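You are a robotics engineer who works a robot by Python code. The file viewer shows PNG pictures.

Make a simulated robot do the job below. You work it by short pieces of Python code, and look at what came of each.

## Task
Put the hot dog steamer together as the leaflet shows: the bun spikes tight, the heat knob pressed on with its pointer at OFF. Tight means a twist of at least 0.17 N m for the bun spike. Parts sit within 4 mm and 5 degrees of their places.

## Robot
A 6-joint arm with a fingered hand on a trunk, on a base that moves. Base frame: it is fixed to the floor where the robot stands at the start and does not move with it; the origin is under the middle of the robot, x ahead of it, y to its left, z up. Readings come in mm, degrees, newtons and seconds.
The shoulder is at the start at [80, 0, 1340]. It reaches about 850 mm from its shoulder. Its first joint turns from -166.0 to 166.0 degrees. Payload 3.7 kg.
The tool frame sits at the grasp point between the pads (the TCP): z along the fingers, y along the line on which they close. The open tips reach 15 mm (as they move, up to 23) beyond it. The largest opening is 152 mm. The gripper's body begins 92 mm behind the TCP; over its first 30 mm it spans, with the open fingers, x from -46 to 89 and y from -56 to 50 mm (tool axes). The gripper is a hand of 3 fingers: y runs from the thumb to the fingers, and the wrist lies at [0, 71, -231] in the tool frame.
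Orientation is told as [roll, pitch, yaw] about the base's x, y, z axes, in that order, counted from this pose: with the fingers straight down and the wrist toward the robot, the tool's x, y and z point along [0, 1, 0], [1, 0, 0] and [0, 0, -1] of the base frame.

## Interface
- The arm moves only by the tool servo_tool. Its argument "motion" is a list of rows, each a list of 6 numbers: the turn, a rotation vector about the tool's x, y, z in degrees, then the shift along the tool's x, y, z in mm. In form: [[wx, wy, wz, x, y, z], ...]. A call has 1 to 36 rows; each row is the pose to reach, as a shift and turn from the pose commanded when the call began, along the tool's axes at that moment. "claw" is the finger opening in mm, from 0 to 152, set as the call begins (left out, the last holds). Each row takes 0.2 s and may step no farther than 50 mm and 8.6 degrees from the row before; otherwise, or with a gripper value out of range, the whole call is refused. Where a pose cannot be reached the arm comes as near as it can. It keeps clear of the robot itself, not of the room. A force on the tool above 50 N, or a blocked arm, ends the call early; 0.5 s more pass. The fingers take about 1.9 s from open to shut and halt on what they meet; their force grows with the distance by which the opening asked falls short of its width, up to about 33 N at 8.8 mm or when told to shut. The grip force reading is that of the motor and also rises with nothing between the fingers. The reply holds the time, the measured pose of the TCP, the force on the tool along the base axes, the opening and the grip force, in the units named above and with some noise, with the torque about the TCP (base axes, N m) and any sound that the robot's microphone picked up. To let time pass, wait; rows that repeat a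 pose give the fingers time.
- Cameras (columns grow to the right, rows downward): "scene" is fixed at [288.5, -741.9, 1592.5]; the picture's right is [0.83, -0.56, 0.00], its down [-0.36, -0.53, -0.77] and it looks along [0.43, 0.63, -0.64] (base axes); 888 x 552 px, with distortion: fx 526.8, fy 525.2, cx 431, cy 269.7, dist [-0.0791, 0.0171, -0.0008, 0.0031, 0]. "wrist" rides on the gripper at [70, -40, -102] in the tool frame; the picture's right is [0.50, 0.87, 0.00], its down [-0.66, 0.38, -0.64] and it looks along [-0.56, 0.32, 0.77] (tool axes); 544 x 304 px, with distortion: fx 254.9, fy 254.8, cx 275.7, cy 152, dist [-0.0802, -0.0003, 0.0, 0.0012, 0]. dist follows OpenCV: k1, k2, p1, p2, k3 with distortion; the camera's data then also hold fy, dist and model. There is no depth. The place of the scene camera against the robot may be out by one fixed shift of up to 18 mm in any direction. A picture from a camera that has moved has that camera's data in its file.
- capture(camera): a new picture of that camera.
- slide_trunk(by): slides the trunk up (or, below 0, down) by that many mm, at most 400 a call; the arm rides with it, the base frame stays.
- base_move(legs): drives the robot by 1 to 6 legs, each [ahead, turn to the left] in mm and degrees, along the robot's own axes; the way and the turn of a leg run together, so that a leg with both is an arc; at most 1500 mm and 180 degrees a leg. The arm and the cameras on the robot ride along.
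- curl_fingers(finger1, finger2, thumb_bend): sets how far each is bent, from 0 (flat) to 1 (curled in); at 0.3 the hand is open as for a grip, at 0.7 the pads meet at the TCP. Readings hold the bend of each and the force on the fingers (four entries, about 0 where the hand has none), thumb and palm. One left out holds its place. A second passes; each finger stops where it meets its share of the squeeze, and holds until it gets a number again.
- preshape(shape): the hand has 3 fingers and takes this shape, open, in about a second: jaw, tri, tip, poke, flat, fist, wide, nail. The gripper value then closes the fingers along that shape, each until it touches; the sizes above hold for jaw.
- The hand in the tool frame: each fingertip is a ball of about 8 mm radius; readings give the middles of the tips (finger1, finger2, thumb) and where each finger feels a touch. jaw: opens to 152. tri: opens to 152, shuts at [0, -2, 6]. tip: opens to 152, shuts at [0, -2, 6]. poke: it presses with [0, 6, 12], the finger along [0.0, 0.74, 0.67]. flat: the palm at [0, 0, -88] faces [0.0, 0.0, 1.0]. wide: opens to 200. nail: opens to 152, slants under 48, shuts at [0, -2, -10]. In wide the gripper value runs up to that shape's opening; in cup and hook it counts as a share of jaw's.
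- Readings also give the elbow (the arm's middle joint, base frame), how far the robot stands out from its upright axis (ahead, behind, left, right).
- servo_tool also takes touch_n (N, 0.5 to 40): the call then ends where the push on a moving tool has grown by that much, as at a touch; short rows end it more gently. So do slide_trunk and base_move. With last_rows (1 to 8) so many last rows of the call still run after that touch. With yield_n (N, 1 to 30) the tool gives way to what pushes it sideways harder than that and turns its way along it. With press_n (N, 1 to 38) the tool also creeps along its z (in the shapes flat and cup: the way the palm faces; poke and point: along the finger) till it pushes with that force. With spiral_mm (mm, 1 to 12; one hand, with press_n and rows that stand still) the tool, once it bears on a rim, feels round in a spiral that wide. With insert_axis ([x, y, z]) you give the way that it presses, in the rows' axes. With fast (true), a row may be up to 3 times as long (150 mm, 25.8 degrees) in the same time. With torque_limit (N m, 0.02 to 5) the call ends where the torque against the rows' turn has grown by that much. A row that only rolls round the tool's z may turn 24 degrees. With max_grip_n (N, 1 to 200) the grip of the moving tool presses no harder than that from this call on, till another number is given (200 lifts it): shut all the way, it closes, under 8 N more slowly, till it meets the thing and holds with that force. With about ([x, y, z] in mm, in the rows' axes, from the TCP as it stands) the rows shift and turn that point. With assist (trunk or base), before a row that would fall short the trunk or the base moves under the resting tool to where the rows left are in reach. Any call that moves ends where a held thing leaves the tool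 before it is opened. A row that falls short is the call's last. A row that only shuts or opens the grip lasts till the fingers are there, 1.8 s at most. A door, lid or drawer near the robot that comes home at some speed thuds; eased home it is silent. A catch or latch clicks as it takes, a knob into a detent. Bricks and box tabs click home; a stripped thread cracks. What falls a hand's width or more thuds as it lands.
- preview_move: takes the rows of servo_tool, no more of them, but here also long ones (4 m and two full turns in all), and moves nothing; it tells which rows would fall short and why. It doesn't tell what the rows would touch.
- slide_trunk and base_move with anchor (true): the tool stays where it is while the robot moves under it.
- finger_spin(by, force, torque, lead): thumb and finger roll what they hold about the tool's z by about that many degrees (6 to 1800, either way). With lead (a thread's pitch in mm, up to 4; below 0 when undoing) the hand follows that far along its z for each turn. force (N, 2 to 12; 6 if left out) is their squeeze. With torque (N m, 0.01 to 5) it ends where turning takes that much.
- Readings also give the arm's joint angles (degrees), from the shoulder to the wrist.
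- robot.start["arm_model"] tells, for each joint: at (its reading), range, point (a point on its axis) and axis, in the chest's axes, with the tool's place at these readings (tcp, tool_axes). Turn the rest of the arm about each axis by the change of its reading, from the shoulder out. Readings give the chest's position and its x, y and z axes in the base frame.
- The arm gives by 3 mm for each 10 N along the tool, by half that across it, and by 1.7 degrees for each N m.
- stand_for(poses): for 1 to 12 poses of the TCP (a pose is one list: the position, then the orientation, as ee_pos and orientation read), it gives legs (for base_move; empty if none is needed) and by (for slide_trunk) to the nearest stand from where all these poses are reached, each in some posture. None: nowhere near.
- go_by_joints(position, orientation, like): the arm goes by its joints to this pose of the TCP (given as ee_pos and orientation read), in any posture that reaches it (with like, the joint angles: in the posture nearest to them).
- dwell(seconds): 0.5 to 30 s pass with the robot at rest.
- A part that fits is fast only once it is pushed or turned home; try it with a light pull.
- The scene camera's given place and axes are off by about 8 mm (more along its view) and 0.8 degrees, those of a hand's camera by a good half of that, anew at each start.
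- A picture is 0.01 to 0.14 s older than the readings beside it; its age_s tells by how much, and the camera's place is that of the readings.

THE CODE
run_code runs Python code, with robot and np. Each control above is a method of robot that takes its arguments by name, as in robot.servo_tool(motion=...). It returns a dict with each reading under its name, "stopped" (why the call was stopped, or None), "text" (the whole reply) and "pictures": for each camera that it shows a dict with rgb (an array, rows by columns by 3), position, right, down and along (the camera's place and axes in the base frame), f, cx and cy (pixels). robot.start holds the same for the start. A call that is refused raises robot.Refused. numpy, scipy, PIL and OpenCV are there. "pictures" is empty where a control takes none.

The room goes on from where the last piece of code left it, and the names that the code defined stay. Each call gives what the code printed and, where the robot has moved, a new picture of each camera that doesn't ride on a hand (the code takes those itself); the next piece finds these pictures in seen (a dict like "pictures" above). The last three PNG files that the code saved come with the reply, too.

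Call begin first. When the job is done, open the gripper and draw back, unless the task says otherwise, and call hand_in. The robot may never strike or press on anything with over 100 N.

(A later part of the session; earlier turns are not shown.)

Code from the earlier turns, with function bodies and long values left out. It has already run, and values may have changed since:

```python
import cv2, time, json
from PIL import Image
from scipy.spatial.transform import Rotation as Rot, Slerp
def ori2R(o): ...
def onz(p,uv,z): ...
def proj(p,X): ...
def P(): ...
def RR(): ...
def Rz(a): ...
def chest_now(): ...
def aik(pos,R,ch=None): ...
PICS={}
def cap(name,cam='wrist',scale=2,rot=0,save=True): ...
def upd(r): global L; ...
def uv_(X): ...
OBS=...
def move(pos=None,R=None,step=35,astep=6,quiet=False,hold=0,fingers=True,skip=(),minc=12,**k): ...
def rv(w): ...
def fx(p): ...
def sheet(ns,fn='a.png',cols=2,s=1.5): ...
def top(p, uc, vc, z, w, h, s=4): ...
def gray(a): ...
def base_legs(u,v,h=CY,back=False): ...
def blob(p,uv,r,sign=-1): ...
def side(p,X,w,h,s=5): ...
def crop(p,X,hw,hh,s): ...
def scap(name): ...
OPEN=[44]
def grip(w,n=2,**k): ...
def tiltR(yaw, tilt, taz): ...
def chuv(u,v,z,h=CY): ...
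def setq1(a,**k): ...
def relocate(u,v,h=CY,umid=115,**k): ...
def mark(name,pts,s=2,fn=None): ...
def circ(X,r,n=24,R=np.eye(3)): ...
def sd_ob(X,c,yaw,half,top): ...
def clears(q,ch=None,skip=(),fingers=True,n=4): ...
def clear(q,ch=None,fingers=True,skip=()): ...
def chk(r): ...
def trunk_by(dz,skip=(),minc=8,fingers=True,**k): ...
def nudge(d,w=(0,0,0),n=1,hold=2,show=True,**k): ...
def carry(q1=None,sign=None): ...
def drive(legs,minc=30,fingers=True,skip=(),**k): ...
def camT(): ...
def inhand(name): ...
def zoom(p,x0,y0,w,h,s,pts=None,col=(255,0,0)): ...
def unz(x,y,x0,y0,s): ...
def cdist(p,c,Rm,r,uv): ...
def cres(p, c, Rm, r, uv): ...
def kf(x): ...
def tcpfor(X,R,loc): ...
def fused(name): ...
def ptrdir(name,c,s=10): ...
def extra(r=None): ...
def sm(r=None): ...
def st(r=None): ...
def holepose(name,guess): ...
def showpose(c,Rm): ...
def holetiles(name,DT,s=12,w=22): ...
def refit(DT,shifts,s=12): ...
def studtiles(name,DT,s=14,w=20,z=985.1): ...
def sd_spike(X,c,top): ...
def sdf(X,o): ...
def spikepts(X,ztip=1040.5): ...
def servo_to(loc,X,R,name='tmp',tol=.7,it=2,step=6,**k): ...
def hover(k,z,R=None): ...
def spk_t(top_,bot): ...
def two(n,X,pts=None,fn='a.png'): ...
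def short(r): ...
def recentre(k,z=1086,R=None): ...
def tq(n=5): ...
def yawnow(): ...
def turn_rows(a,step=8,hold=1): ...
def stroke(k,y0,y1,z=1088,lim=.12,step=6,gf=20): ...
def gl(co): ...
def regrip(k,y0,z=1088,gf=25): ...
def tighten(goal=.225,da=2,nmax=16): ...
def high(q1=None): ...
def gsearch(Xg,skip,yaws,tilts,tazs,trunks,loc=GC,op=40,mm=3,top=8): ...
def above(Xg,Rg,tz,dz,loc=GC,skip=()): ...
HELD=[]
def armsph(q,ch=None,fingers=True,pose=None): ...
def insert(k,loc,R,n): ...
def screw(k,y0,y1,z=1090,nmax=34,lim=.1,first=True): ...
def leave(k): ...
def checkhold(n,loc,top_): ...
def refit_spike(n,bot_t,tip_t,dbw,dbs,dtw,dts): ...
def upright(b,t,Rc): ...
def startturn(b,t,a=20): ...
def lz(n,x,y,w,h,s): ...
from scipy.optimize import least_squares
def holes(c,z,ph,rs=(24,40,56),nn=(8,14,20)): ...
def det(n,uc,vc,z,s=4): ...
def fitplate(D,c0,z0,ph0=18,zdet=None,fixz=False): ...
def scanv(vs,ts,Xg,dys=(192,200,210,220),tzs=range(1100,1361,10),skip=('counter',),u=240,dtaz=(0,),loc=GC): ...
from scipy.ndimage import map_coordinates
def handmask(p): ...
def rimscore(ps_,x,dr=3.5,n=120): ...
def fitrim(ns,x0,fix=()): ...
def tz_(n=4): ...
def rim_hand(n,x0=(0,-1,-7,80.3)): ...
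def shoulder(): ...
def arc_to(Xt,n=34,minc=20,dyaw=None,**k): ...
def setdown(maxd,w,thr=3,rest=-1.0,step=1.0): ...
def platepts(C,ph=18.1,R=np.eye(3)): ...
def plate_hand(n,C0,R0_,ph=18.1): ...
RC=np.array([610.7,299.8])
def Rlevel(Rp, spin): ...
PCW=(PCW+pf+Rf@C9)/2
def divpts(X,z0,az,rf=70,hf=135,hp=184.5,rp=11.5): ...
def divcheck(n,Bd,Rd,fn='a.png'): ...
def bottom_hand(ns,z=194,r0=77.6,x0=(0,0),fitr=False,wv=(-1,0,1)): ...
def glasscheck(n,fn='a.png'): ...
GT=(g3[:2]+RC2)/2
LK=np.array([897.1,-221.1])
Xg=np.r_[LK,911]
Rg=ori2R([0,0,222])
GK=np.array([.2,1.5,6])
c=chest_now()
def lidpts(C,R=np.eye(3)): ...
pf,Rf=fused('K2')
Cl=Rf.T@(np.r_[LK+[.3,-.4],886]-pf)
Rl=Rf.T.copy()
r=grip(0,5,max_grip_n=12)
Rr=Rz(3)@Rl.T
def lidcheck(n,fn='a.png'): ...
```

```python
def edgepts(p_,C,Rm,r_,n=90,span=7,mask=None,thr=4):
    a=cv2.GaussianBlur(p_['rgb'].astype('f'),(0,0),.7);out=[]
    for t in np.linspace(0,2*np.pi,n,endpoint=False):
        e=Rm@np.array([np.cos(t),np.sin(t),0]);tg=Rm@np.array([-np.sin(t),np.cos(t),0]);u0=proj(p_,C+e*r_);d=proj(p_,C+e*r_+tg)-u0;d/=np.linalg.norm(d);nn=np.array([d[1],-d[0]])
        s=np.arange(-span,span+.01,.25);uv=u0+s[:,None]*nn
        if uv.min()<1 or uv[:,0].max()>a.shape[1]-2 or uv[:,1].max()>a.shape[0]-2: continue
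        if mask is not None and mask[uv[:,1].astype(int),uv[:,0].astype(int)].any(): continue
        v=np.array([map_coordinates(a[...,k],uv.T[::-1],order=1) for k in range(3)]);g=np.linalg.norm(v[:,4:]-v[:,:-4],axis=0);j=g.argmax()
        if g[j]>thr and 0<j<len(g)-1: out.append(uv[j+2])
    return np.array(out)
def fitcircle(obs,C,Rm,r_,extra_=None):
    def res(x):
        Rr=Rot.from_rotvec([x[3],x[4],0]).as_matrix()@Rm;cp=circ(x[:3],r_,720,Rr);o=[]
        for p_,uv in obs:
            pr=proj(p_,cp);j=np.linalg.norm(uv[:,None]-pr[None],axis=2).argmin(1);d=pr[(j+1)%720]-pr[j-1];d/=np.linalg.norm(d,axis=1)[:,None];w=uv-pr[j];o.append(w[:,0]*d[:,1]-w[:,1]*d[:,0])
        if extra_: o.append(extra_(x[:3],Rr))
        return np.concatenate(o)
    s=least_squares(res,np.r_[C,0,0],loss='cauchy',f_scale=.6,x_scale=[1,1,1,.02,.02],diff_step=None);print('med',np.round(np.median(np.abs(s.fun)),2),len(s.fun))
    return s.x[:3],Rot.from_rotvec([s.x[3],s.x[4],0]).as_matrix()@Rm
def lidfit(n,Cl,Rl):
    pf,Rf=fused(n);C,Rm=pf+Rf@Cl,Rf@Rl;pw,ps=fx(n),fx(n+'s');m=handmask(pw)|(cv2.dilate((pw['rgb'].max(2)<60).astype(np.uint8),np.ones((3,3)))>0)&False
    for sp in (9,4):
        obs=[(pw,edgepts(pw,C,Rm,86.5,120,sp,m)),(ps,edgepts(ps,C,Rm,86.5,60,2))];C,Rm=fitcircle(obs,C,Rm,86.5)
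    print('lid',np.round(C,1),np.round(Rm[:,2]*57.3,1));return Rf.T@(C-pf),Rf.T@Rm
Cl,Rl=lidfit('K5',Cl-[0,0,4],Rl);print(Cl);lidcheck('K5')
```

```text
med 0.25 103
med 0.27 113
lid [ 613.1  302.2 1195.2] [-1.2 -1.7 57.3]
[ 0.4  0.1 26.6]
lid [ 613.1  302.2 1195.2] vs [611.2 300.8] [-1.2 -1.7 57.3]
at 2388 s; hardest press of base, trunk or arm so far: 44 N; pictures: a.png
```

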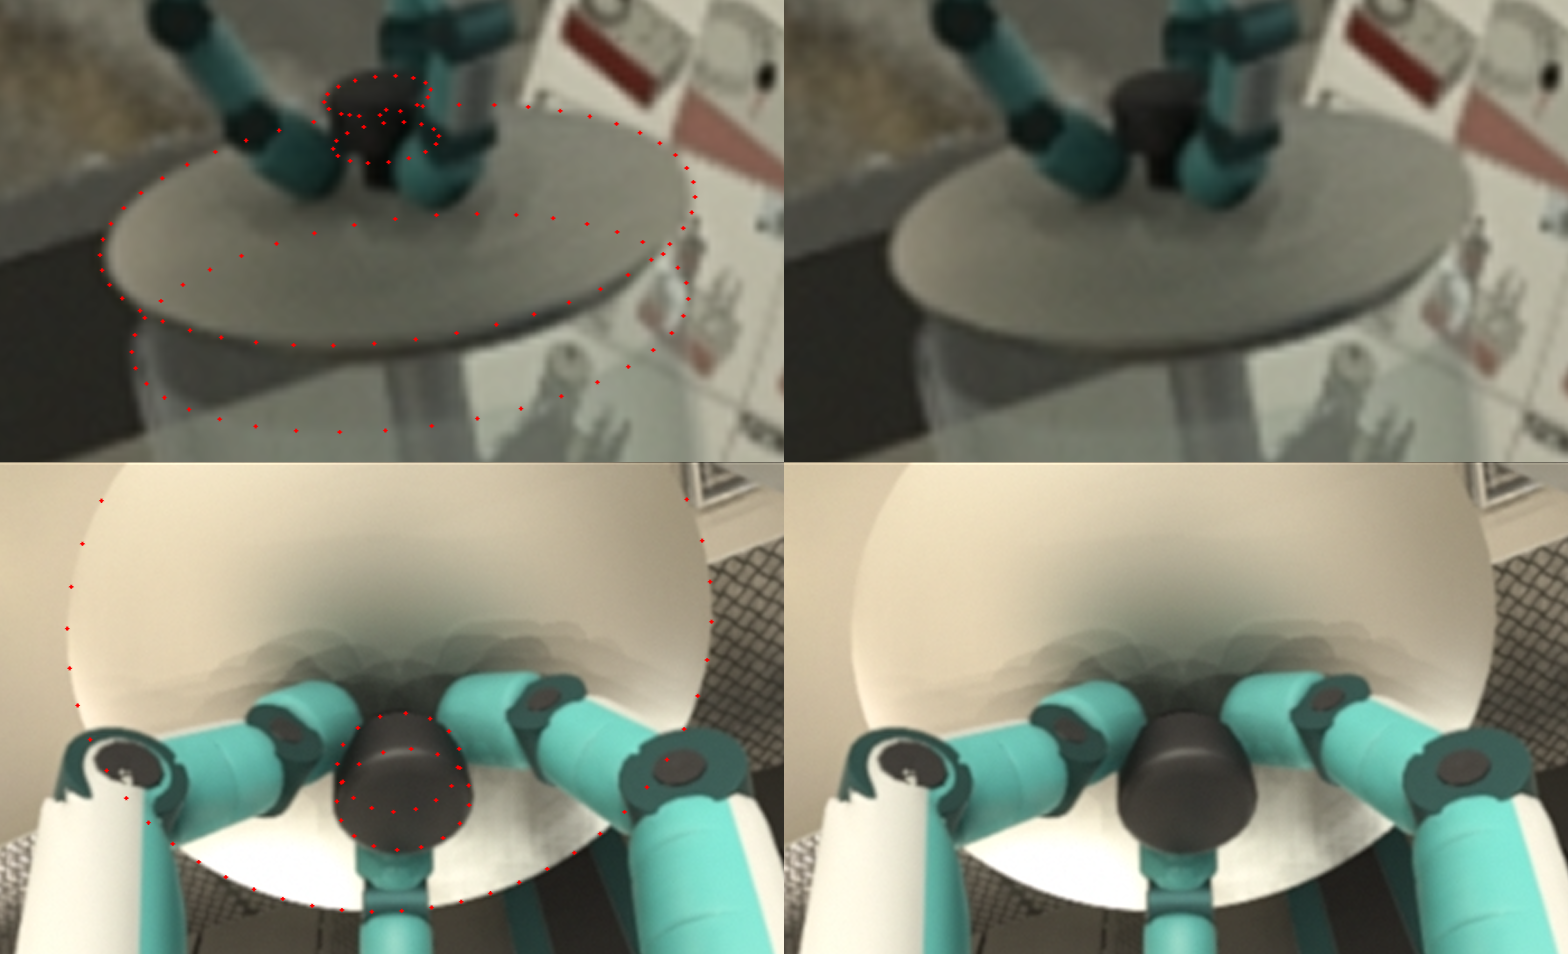

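```python
pf,Rf=fused('K5');Rr=Rot.align_vectors([[0,0,1.]],[(Rf@Rl)[:,2]])[0].as_matrix()@Rf
servo_to(Cl,np.r_[GT+[.2,-.3],1186],Rr,'K6',tol=.6,it=3,touch_n=3);pf,Rf=fused('K6');zl=(pf+Rf@Cl)[2];print(pf+Rf@Cl);z0=P()[2]
r=nudge([0,0,-24],n=24,hold=2,touch_n=3);print('edge z',zl+P()[2]-z0)
axd=(RR().T@np.array([0,0,-1.])).tolist()
r=upd(robot.servo_tool(motion=[[0]*6]*8,press_n=3,insert_axis=axd));sm(r);print('edge z',zl+P()[2]-z0)
cap('K7',save=False);scap('K7s');Cl,Rl=lidfit('K7',Cl,Rl);lidcheck('K7')
```

```text
[ 610.5  300.8 1186.2]
pos [612.1, 300.4, 1193.3] ori [0.3, -1.9, -134.7] F [-0.7, -0.2, -1.9] T [-0.04, 0.0, -0.03] gap 26.1 g 12.2 touch [[16.1, 6.8, 7.3], [-14.0, 7.5, 5.8], [1.6, -15.7, 3.1]] ["stopped in row 23: the force on the tool changed by as much as was asked; the commanded pose now lies on the row's line, as far along as the tool got"]
edge z 1167.162722381415
pos [611.7, 299.9, 1193.2] ori [0.3, -1.9, -134.7] F [0.26, 0.17, 0.92] T [0.01, 0.01, 0.0] gap 26.1 g 12.0 touch [[15.7, 7.2, 6.5], [-15.1, 6.4, 7.4], [1.4, -17.1, 1.9]] 
edge z 1167.0627223814147
med 0.24 100
med 0.25 103
lid [ 610.9  299.4 1167.6] [-0.2  0.1 57.3]
lid [ 610.9  299.4 1167.6] vs [611.2 300.8] [-0.2  0.1 57.3]
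at 2398 s; hardest press of base, trunk or arm so far: 44 N; pictures: scene, a.png
```

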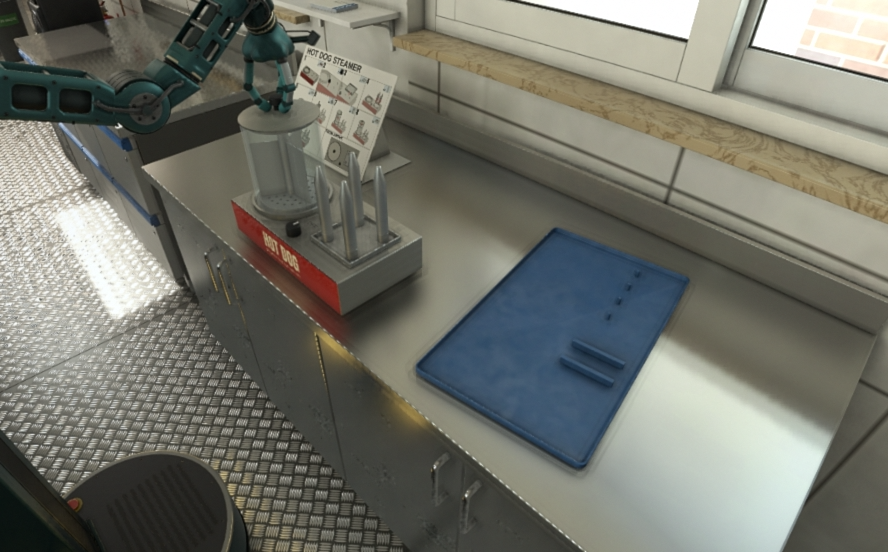

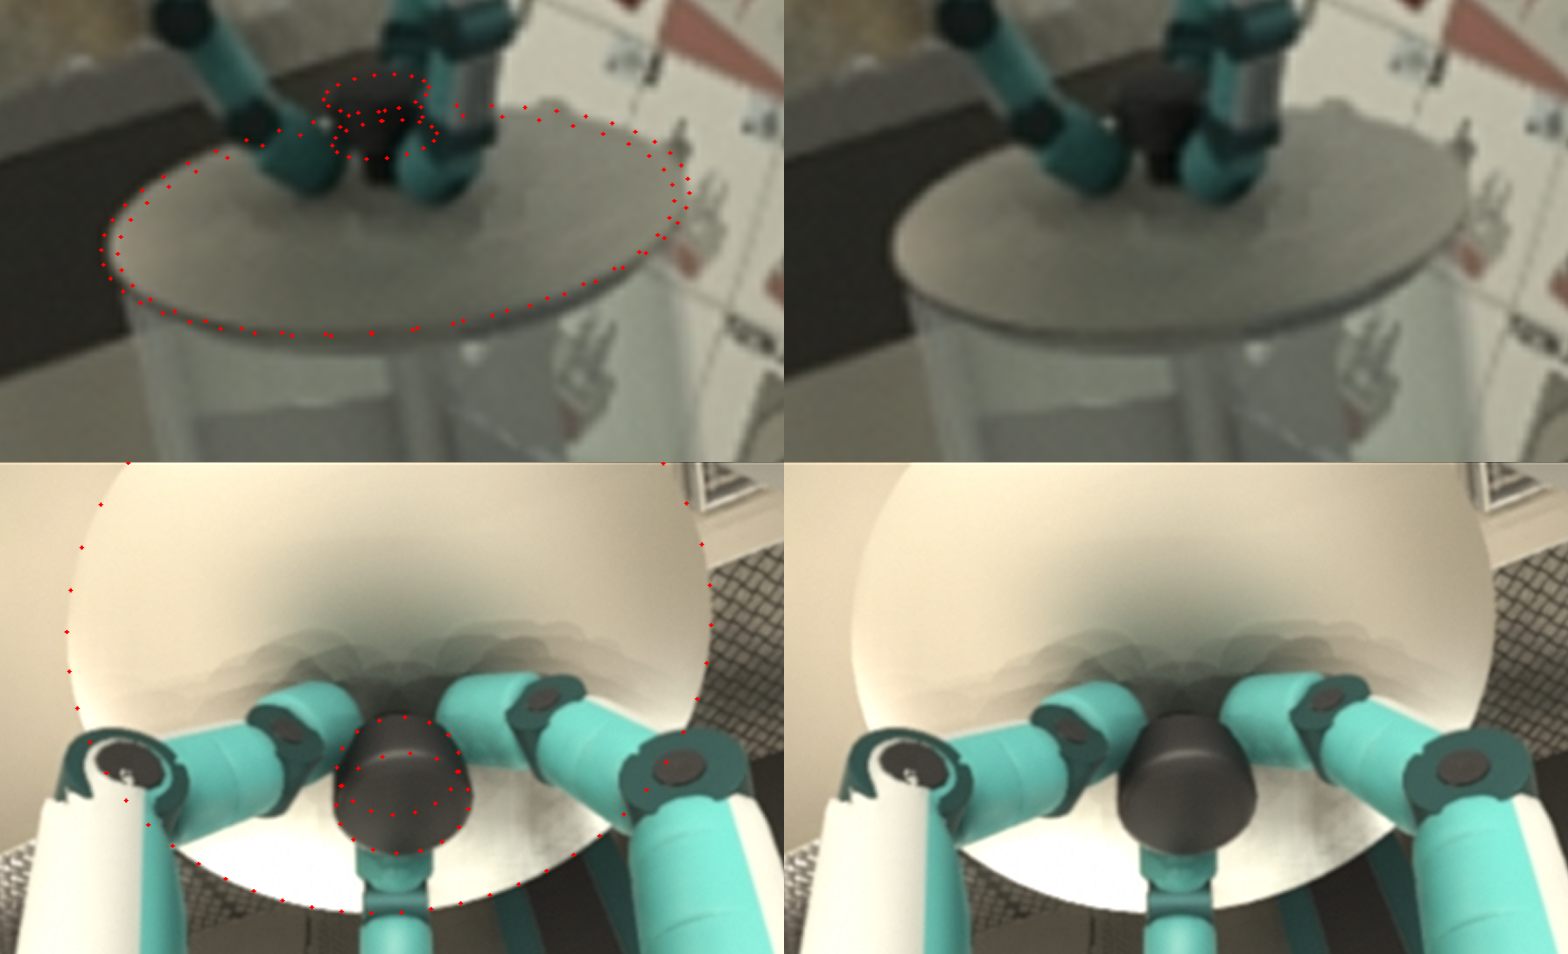

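```python
nudge([0,0,.6],hold=1)
HELD[:]=[];r=grip(58,6);sm(r)
chk(nudge([0,0,50],n=8,hold=2,touch_n=4));OBS['lid']=('c',GT,87,1180);OBS['lidk']=('c',GT,16,1206)
trunk_by(1472-chest_now()[2]);upd(robot.dwell(seconds=1));cap('K8',save=False);scap('K8s')
pf,Rf=fused('K8');Cl,Rl=lidfit('K8',Rf.T@(np.array([610.9,299.6,1167.6])-pf),Rf.T);lidcheck('K8')
```

```text
pos [611.7, 299.9, 1193.2] ori [0.3, -1.9, -134.7] F [-0.4, 0.3, -0.1] T [-0.04, 0.0, 0.01] gap 26.1 g 12.1 touch [[16.3, 6.7, 7.1], [-15.6, 6.6, 6.4], [1.3, -16.9, 2.7]] 
pos [610.0, 299.3, 1193.1] ori [0.3, -1.7, -134.8] F [0.09, -0.22, 1.05] T [0.04, -0.09, 0.01] gap 57.3 g 0.1 touch [None, None, [2.7, -40.0, 16.1]] 
pos [611.7, 302.0, 1240.6] ori [0.3, -1.9, -134.8] F [-0.08, 0.04, 0.1] T [0.0, -0.02, 0.03] gap 56.7 g 0.2 touch None 
t 2407.1 pos [611.7, 301.0, 1289.2] ori [0.3, -1.9, -134.8] F [-0.5, -0.5, 0.7] gap 56.7 g 0.0 q [0.8, 65.3, 0.0, 69.9, 21.8, -101.9, 154.5] 
med 0.34 102
med 0.33 110
lid [ 613.  302. 1167.] [ 0.5  0.3 57.3]
lid [ 613.  302. 1167.] vs [611.2 300.8] [ 0.5  0.3 57.3]
at 2408 s; hardest press of base, trunk or arm so far: 44 N; pictures: scene, a.png
```

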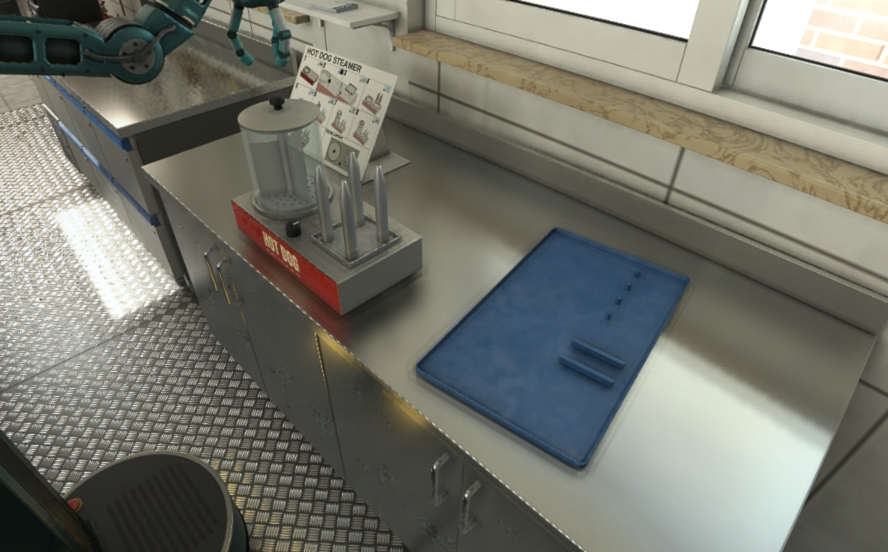

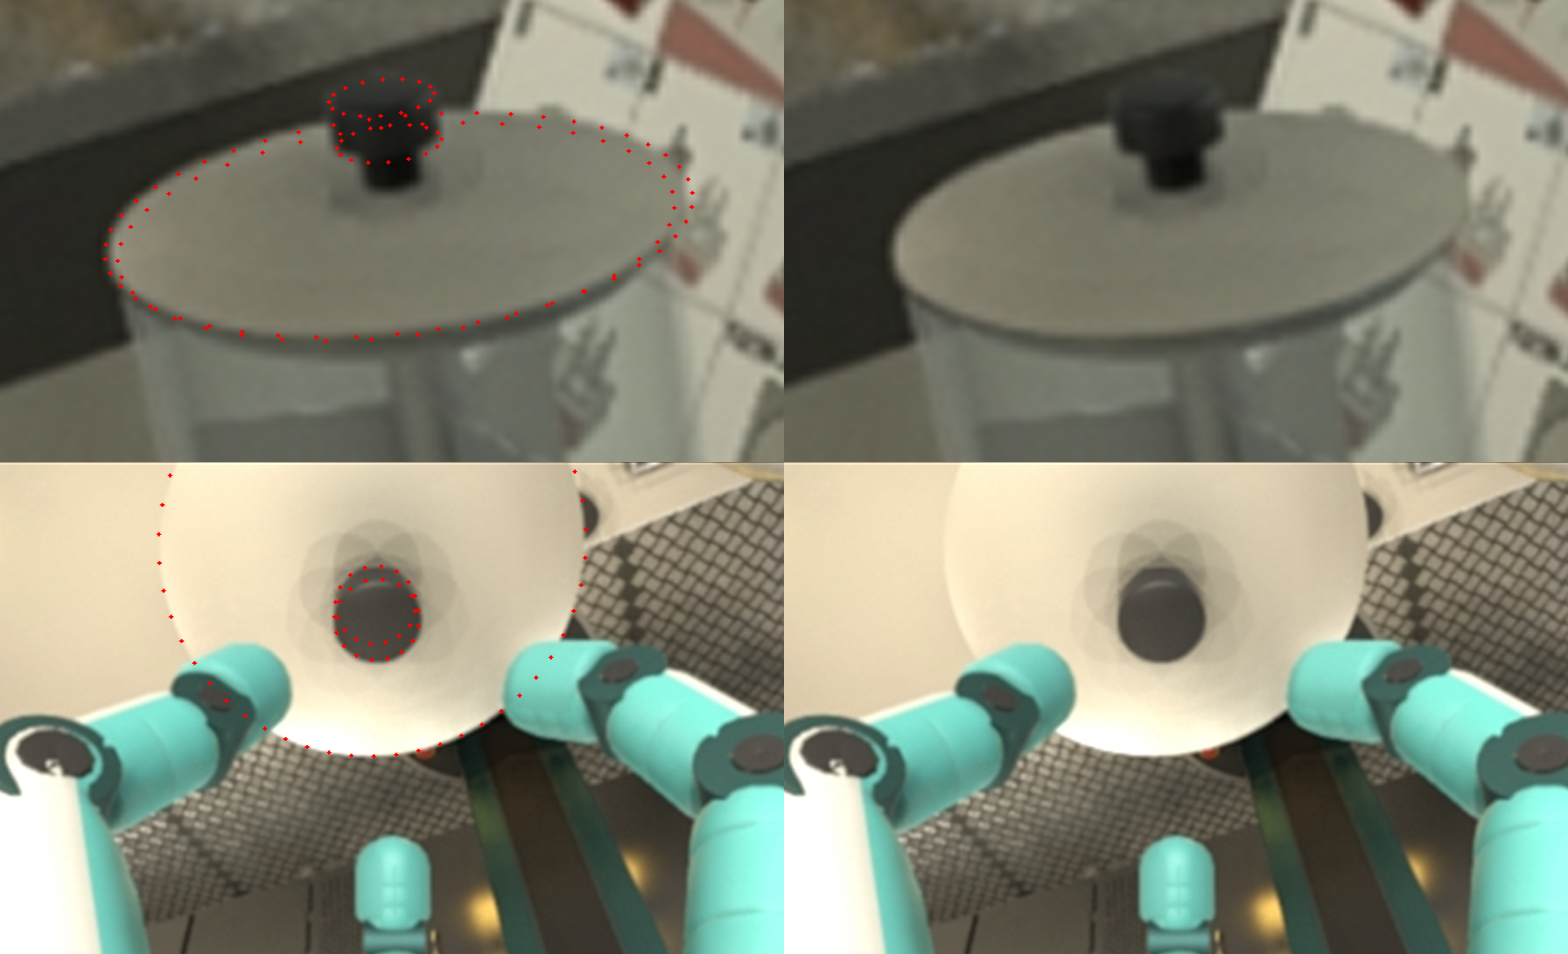

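```python
def lidxy(p_,C0,z=1167.5,mask=None,span=4):
    C=np.array([C0[0],C0[1],z])
    for it in range(2):
        uv=edgepts(p_,C,np.eye(3),86.2,120,span,mask)
        s=least_squares(lambda x:np.linalg.norm(onz(p_,uv,z)[:,:2]-x[:2],axis=1)-x[2],[C[0],C[1],86],loss='cauchy',f_scale=.6);C[:2]=s.x[:2]
    return np.round(s.x,1),len(uv)
print('scene K7s',lidxy(fx('K7s'),GT,span=2),'K8s',lidxy(fx('K8s'),GT,span=2))
print('K8',lidxy(fx('K8'),GT,mask=handmask(fx('K8'))))
grip(152,8)
views=[(PCW[:2]+[-15,10],1330,222),(PCW[:2]+[10,0],1345,240),(PCW[:2]+[20,-70],1350,225),(np.array([640.,150]),1330,215),(np.array([655.,90]),1300,222)]
res=[]
for i,(xy,z,y) in enumerate(views):
    try: chk(move(np.r_[xy,z],ori2R([0,0,y]),step=15,astep=4,hold=3,quiet=True,minc=40))
    except RuntimeError as e: print(i,e);continue
    n='F%d'%i;cap(n,save=False);print(n,lidxy(fx(n),GT,mask=handmask(fx(n))))
    res.append(n)
sheet(res,'a.png')
```

```text
scene K7s (array([612.8, 301.6,  85.2]), 100) K8s (array([612.8, 302.5,  85.1]), 111)
K8 (array([612.2, 302. ,  85.9]), 54)
F0 (array([612.7, 300.5,  85.6]), 70)
F1 (array([613.2, 301.1,  85.2]), 81)
F2 (array([611.6, 301.8,  85.9]), 81)
F3 (array([612.2, 303.3,  85.5]), 81)
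F4 (array([612.7, 302.5,  85.4]), 77)
at 2419 s; hardest press of base, trunk or arm so far: 44 N; pictures: scene, a.png
```

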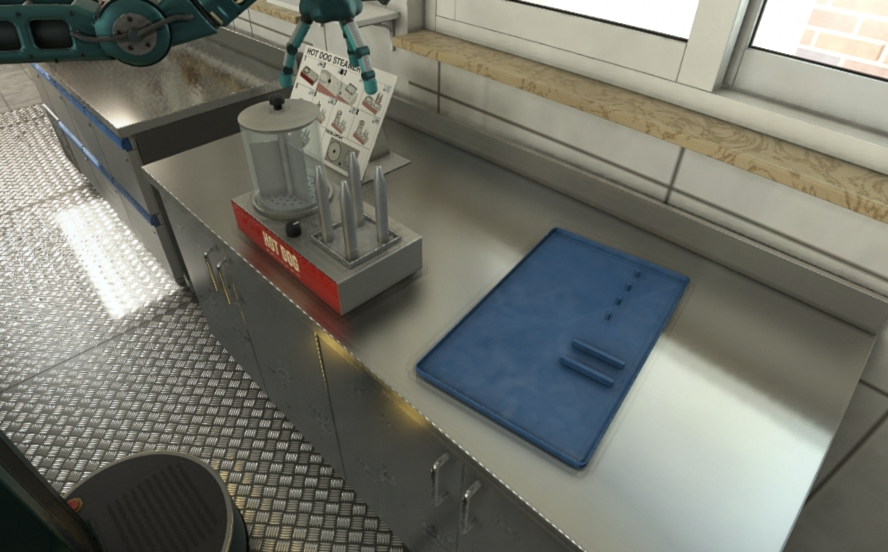

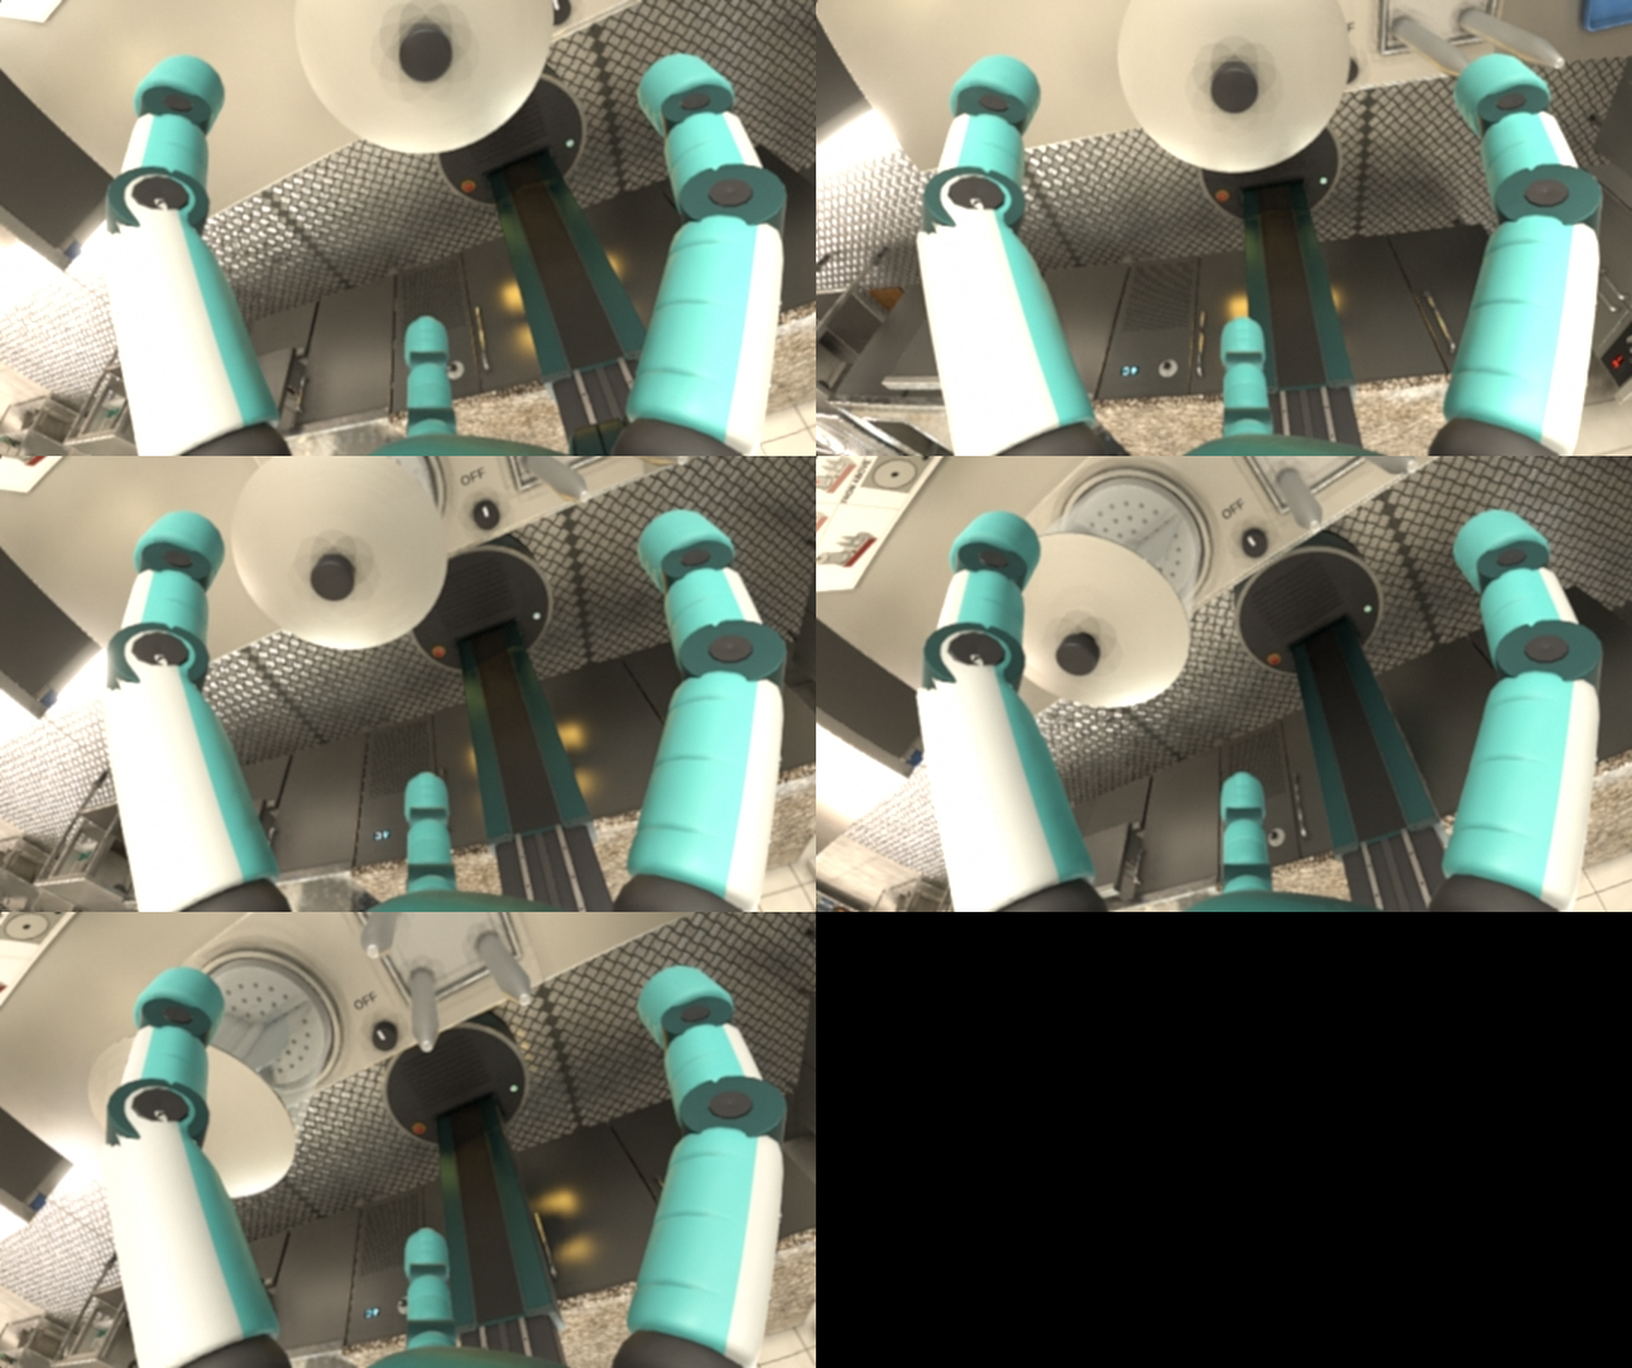

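```python
ims=[]
for n in ('F3','F4','K8s'):
    uc,vc=uv_(np.r_[RC,0])[:2];a=top(n,uc,vc,977.5,220,220,2.4).copy();c_=(int(264*16-8),)*2
    for r_ in (91.5,):
        for t in np.radians(np.arange(0,360,10)): cv2.circle(a,(int((263.5+r_*2.4*np.cos(t))*16),int((263.5+r_*2.4*np.sin(t))*16)),16,(255,0,0),-1,cv2.LINE_AA,4)
    b=top(n,uc,vc,1167.5,220,220,2.4).copy()
    for t in np.radians(np.arange(0,360,10)): cv2.circle(b,(int((263.5+85.6*2.4*np.cos(t))*16),int((263.5+85.6*2.4*np.sin(t))*16)),16,(255,0,0),-1,cv2.LINE_AA,4)
    ims.append(np.vstack([a,b]))
Image.fromarray(np.hstack(ims)).save('a.png')
# plate holes seen through the glass, in the same pictures
for n in ('F3','F4'):
    p_=fx(n);H=holes(PCW[:2],980.6,[18.1+82.8]*3,(23.4,39.6,55.7));g=gray(p_['rgb']);d=[]
    for h_ in H:
        w=proj(p_,h_);b=blob(p_,w,2.6)
        if b is None or np.linalg.norm(b-w)>2: continue
        x,y=np.round(b).astype(int)
        if g[y,x]<.9*np.median(g[y-4:y+5,x-4:x+5]) and np.median(g[y-4:y+5,x-4:x+5])>90: d.append(onz(p_,b,980.6)[:2]-h_[:2])
    print(n,len(d),'plate centre',np.round(PCW[:2]+np.median(d,0),1))
```

```text
F3 19 plate centre [613.  301.2]
F4 24 plate centre [613.3 299.7]
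at 2419 s; hardest press of base, trunk or arm so far: 44 N; pictures: a.png
```

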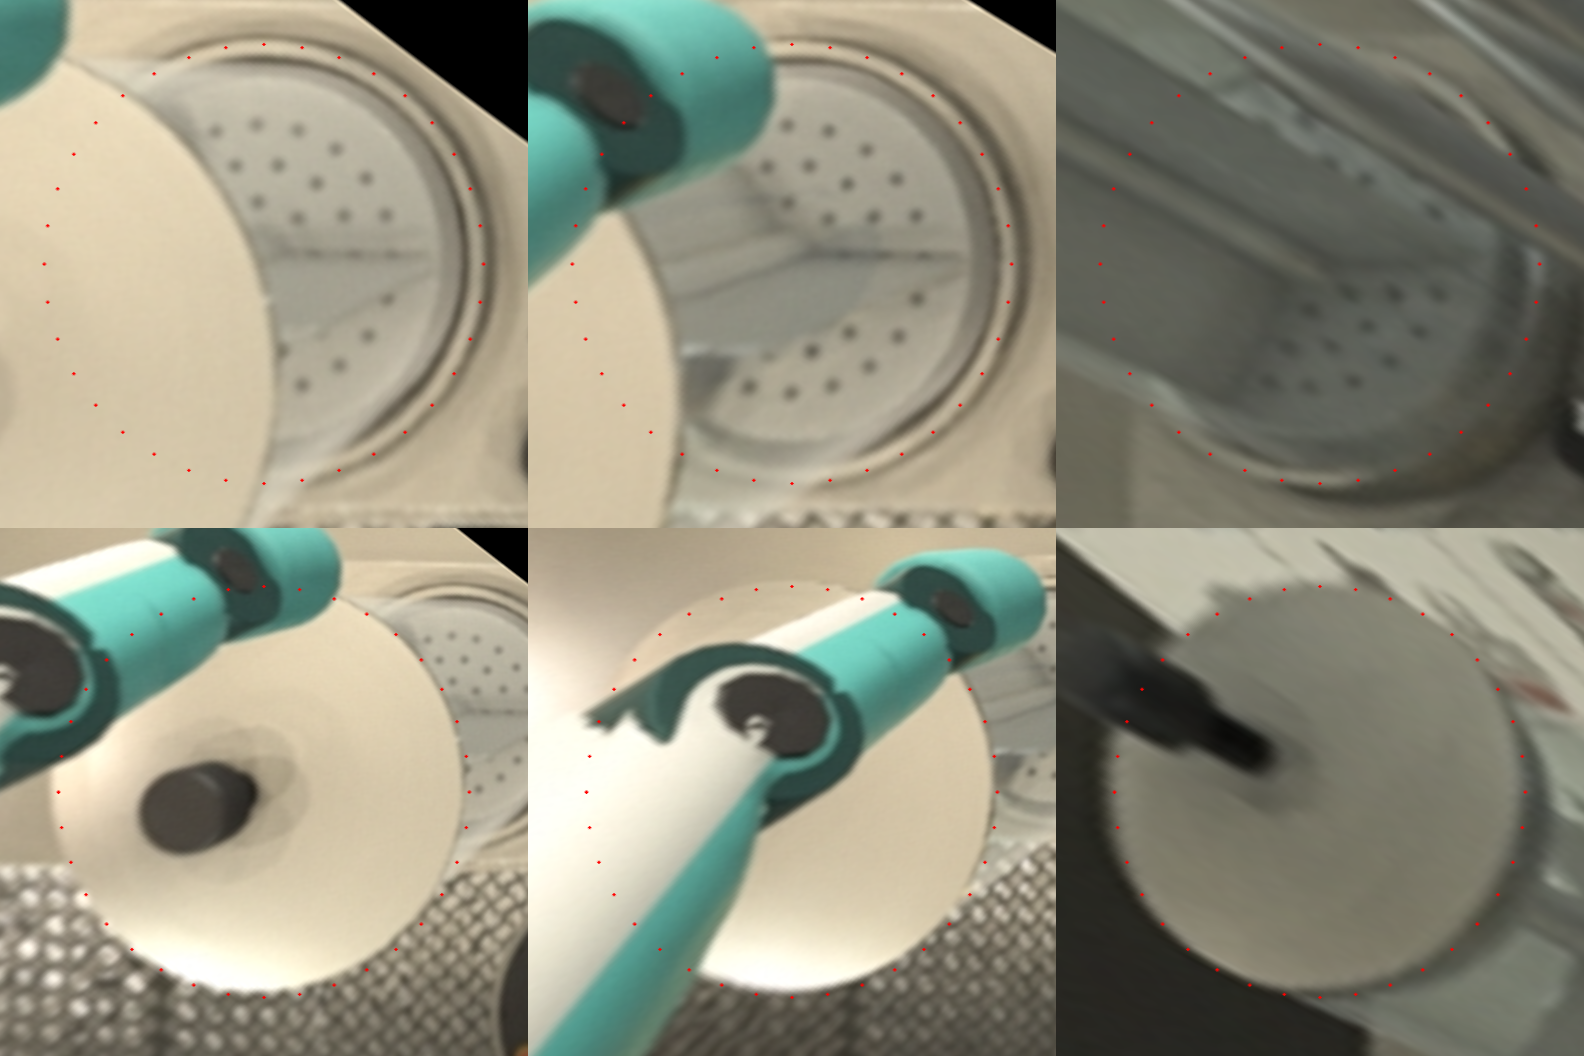

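```python
uk,vk=uv_([554.6,162.7,0])[:2]
ims=[top(n,uk+22,vk,987.5,70,100,6) for n in ('F2','F3','F4')]
chk(nudge([0,0,30],n=3,hold=0));chk(nudge([-90,-15,0],n=6,hold=1));drive([[-200,0]],minc=30)
upd(robot.dwell(seconds=5));st();scap('Es')
p=fx('Es');u,v=proj(p,[620,180,1040]);big=zoom(p,int(u-120),int(v-110),240,250,4)
Image.fromarray(np.hstack(ims)).save('a.png');Image.fromarray(big).save('b.png')
print('lid',lidxy(p,GT,span=2))
d=cv2.absdiff(PICS['Es']['rgb'],PICS['S0']['rgb']) if PICS['S0']['rgb'].shape==PICS['Es']['rgb'].shape else None
Image.fromarray(np.vstack([robot.start['pictures']['scene']['rgb'],PICS['Es']['rgb']])).save('c.png')
```

```text
pos [655.7, 88.0, 1330.5] ori [-0.1, -0.3, -138.4] F [0.2, -0.1, 0.4] T [-0.01, -0.02, -0.04] gap 151.7 g 0.2 touch None 
pos [578.6, 74.8, 1329.0] ori [0.0, -0.3, -138.4] F [-1.2, -0.1, 0.8] T [-0.01, -0.03, -0.02] gap 151.7 g 0.0 touch None ['out of reach, approached as far as the arm can: row 6 (row 6: joint 5 at its end (1 is at the shoulder); short by 14.0 mm and 0.0 degrees)']
   base [-210.2  167.4 1472.2] 9.6 clear (160, 'tip', 'lid') gap 151.7 0.1
t 2429.2 pos [382.5, 40.9, 1330.7] ori [0.0, -0.3, -138.5] F [0.0, -0.5, 1.1] gap 151.7 g 0.1 q [26.4, 66.7, 0.0, 77.4, 37.1, -115.1, 146.5] 
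lid (array([612.8, 302.5,  85.1]), 110)
at 2429 s; hardest press of base, trunk or arm so far: 44 N; pictures: scene, a.png, b.png, c.png
```

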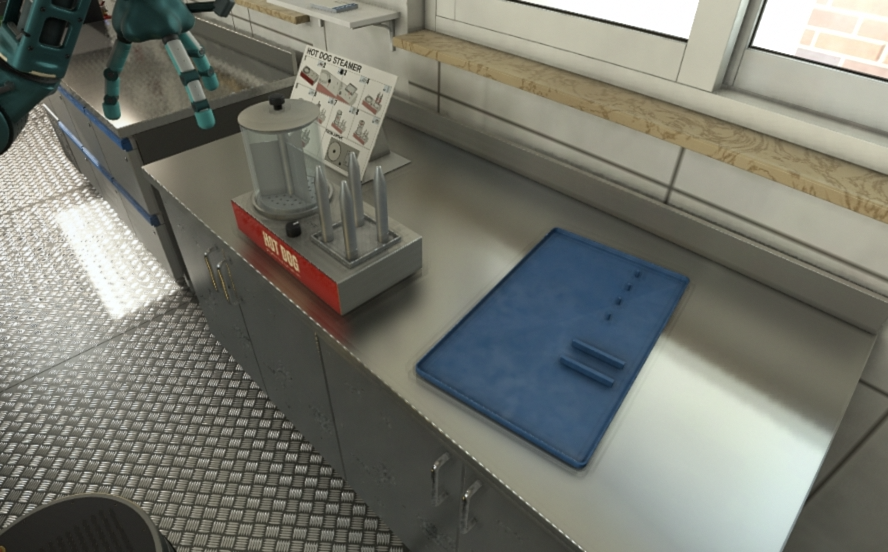

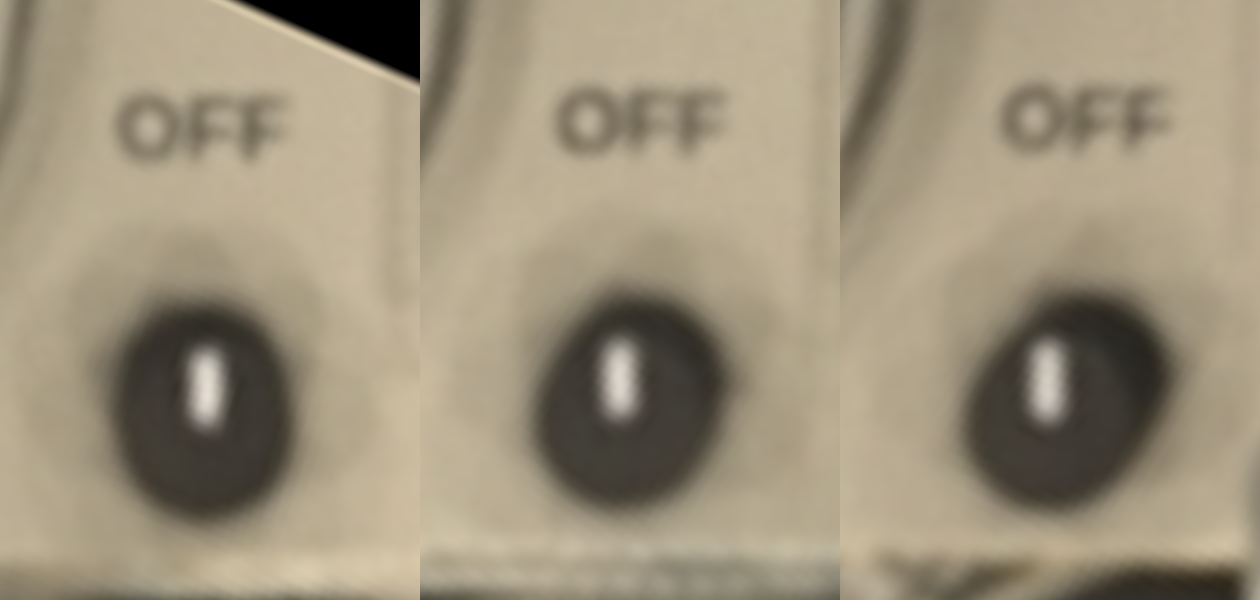

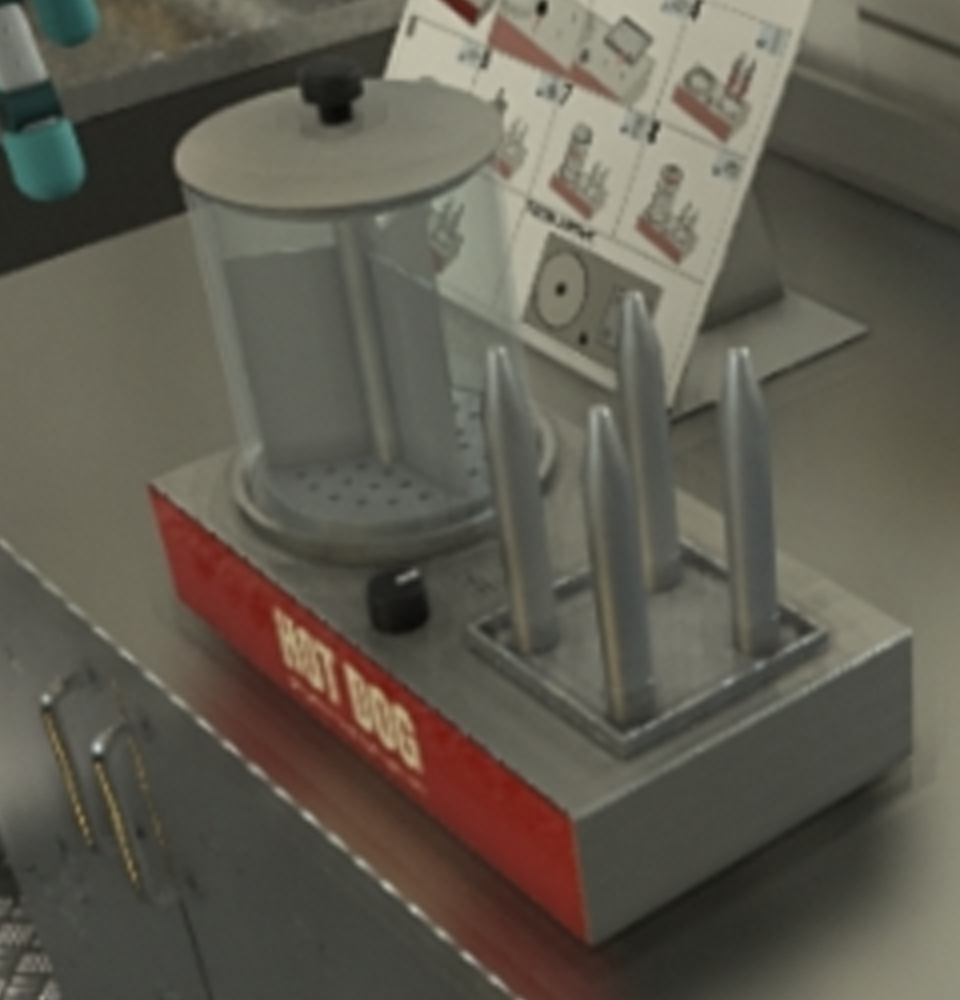

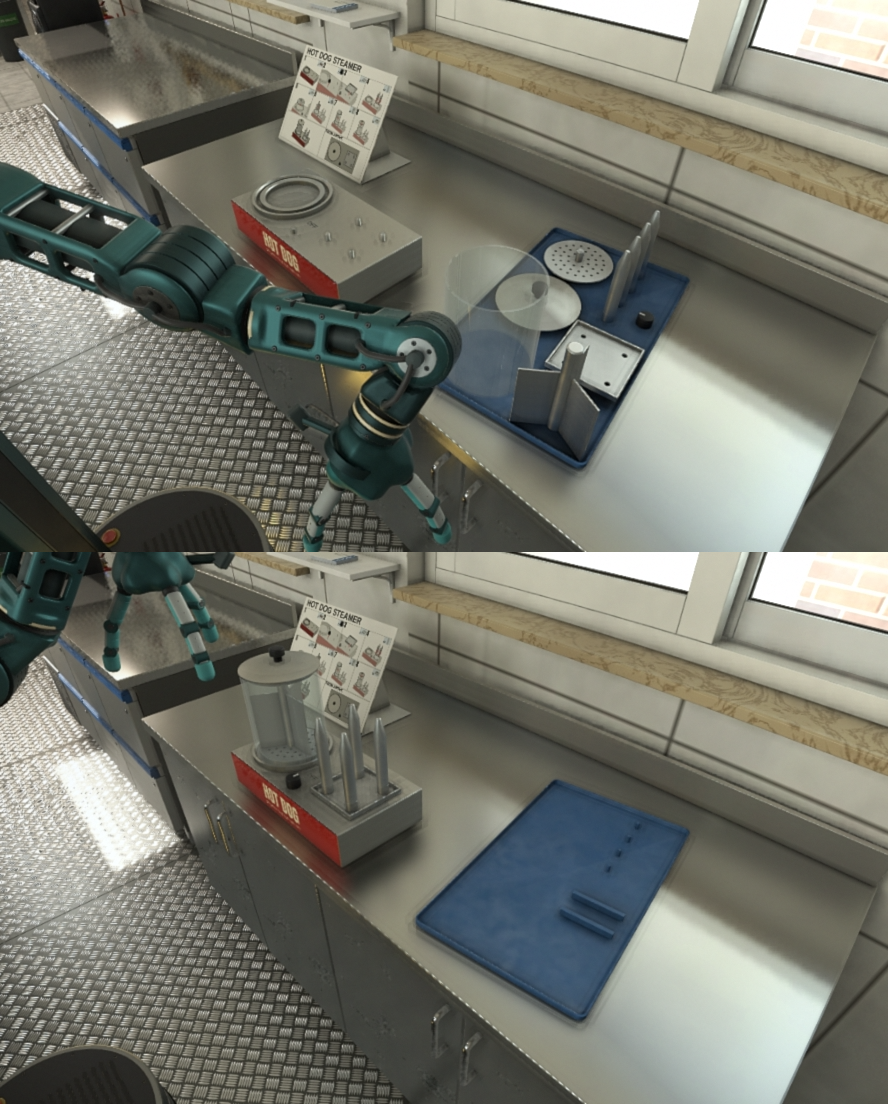

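Request:
hand_in()

```text
Handed in.
```

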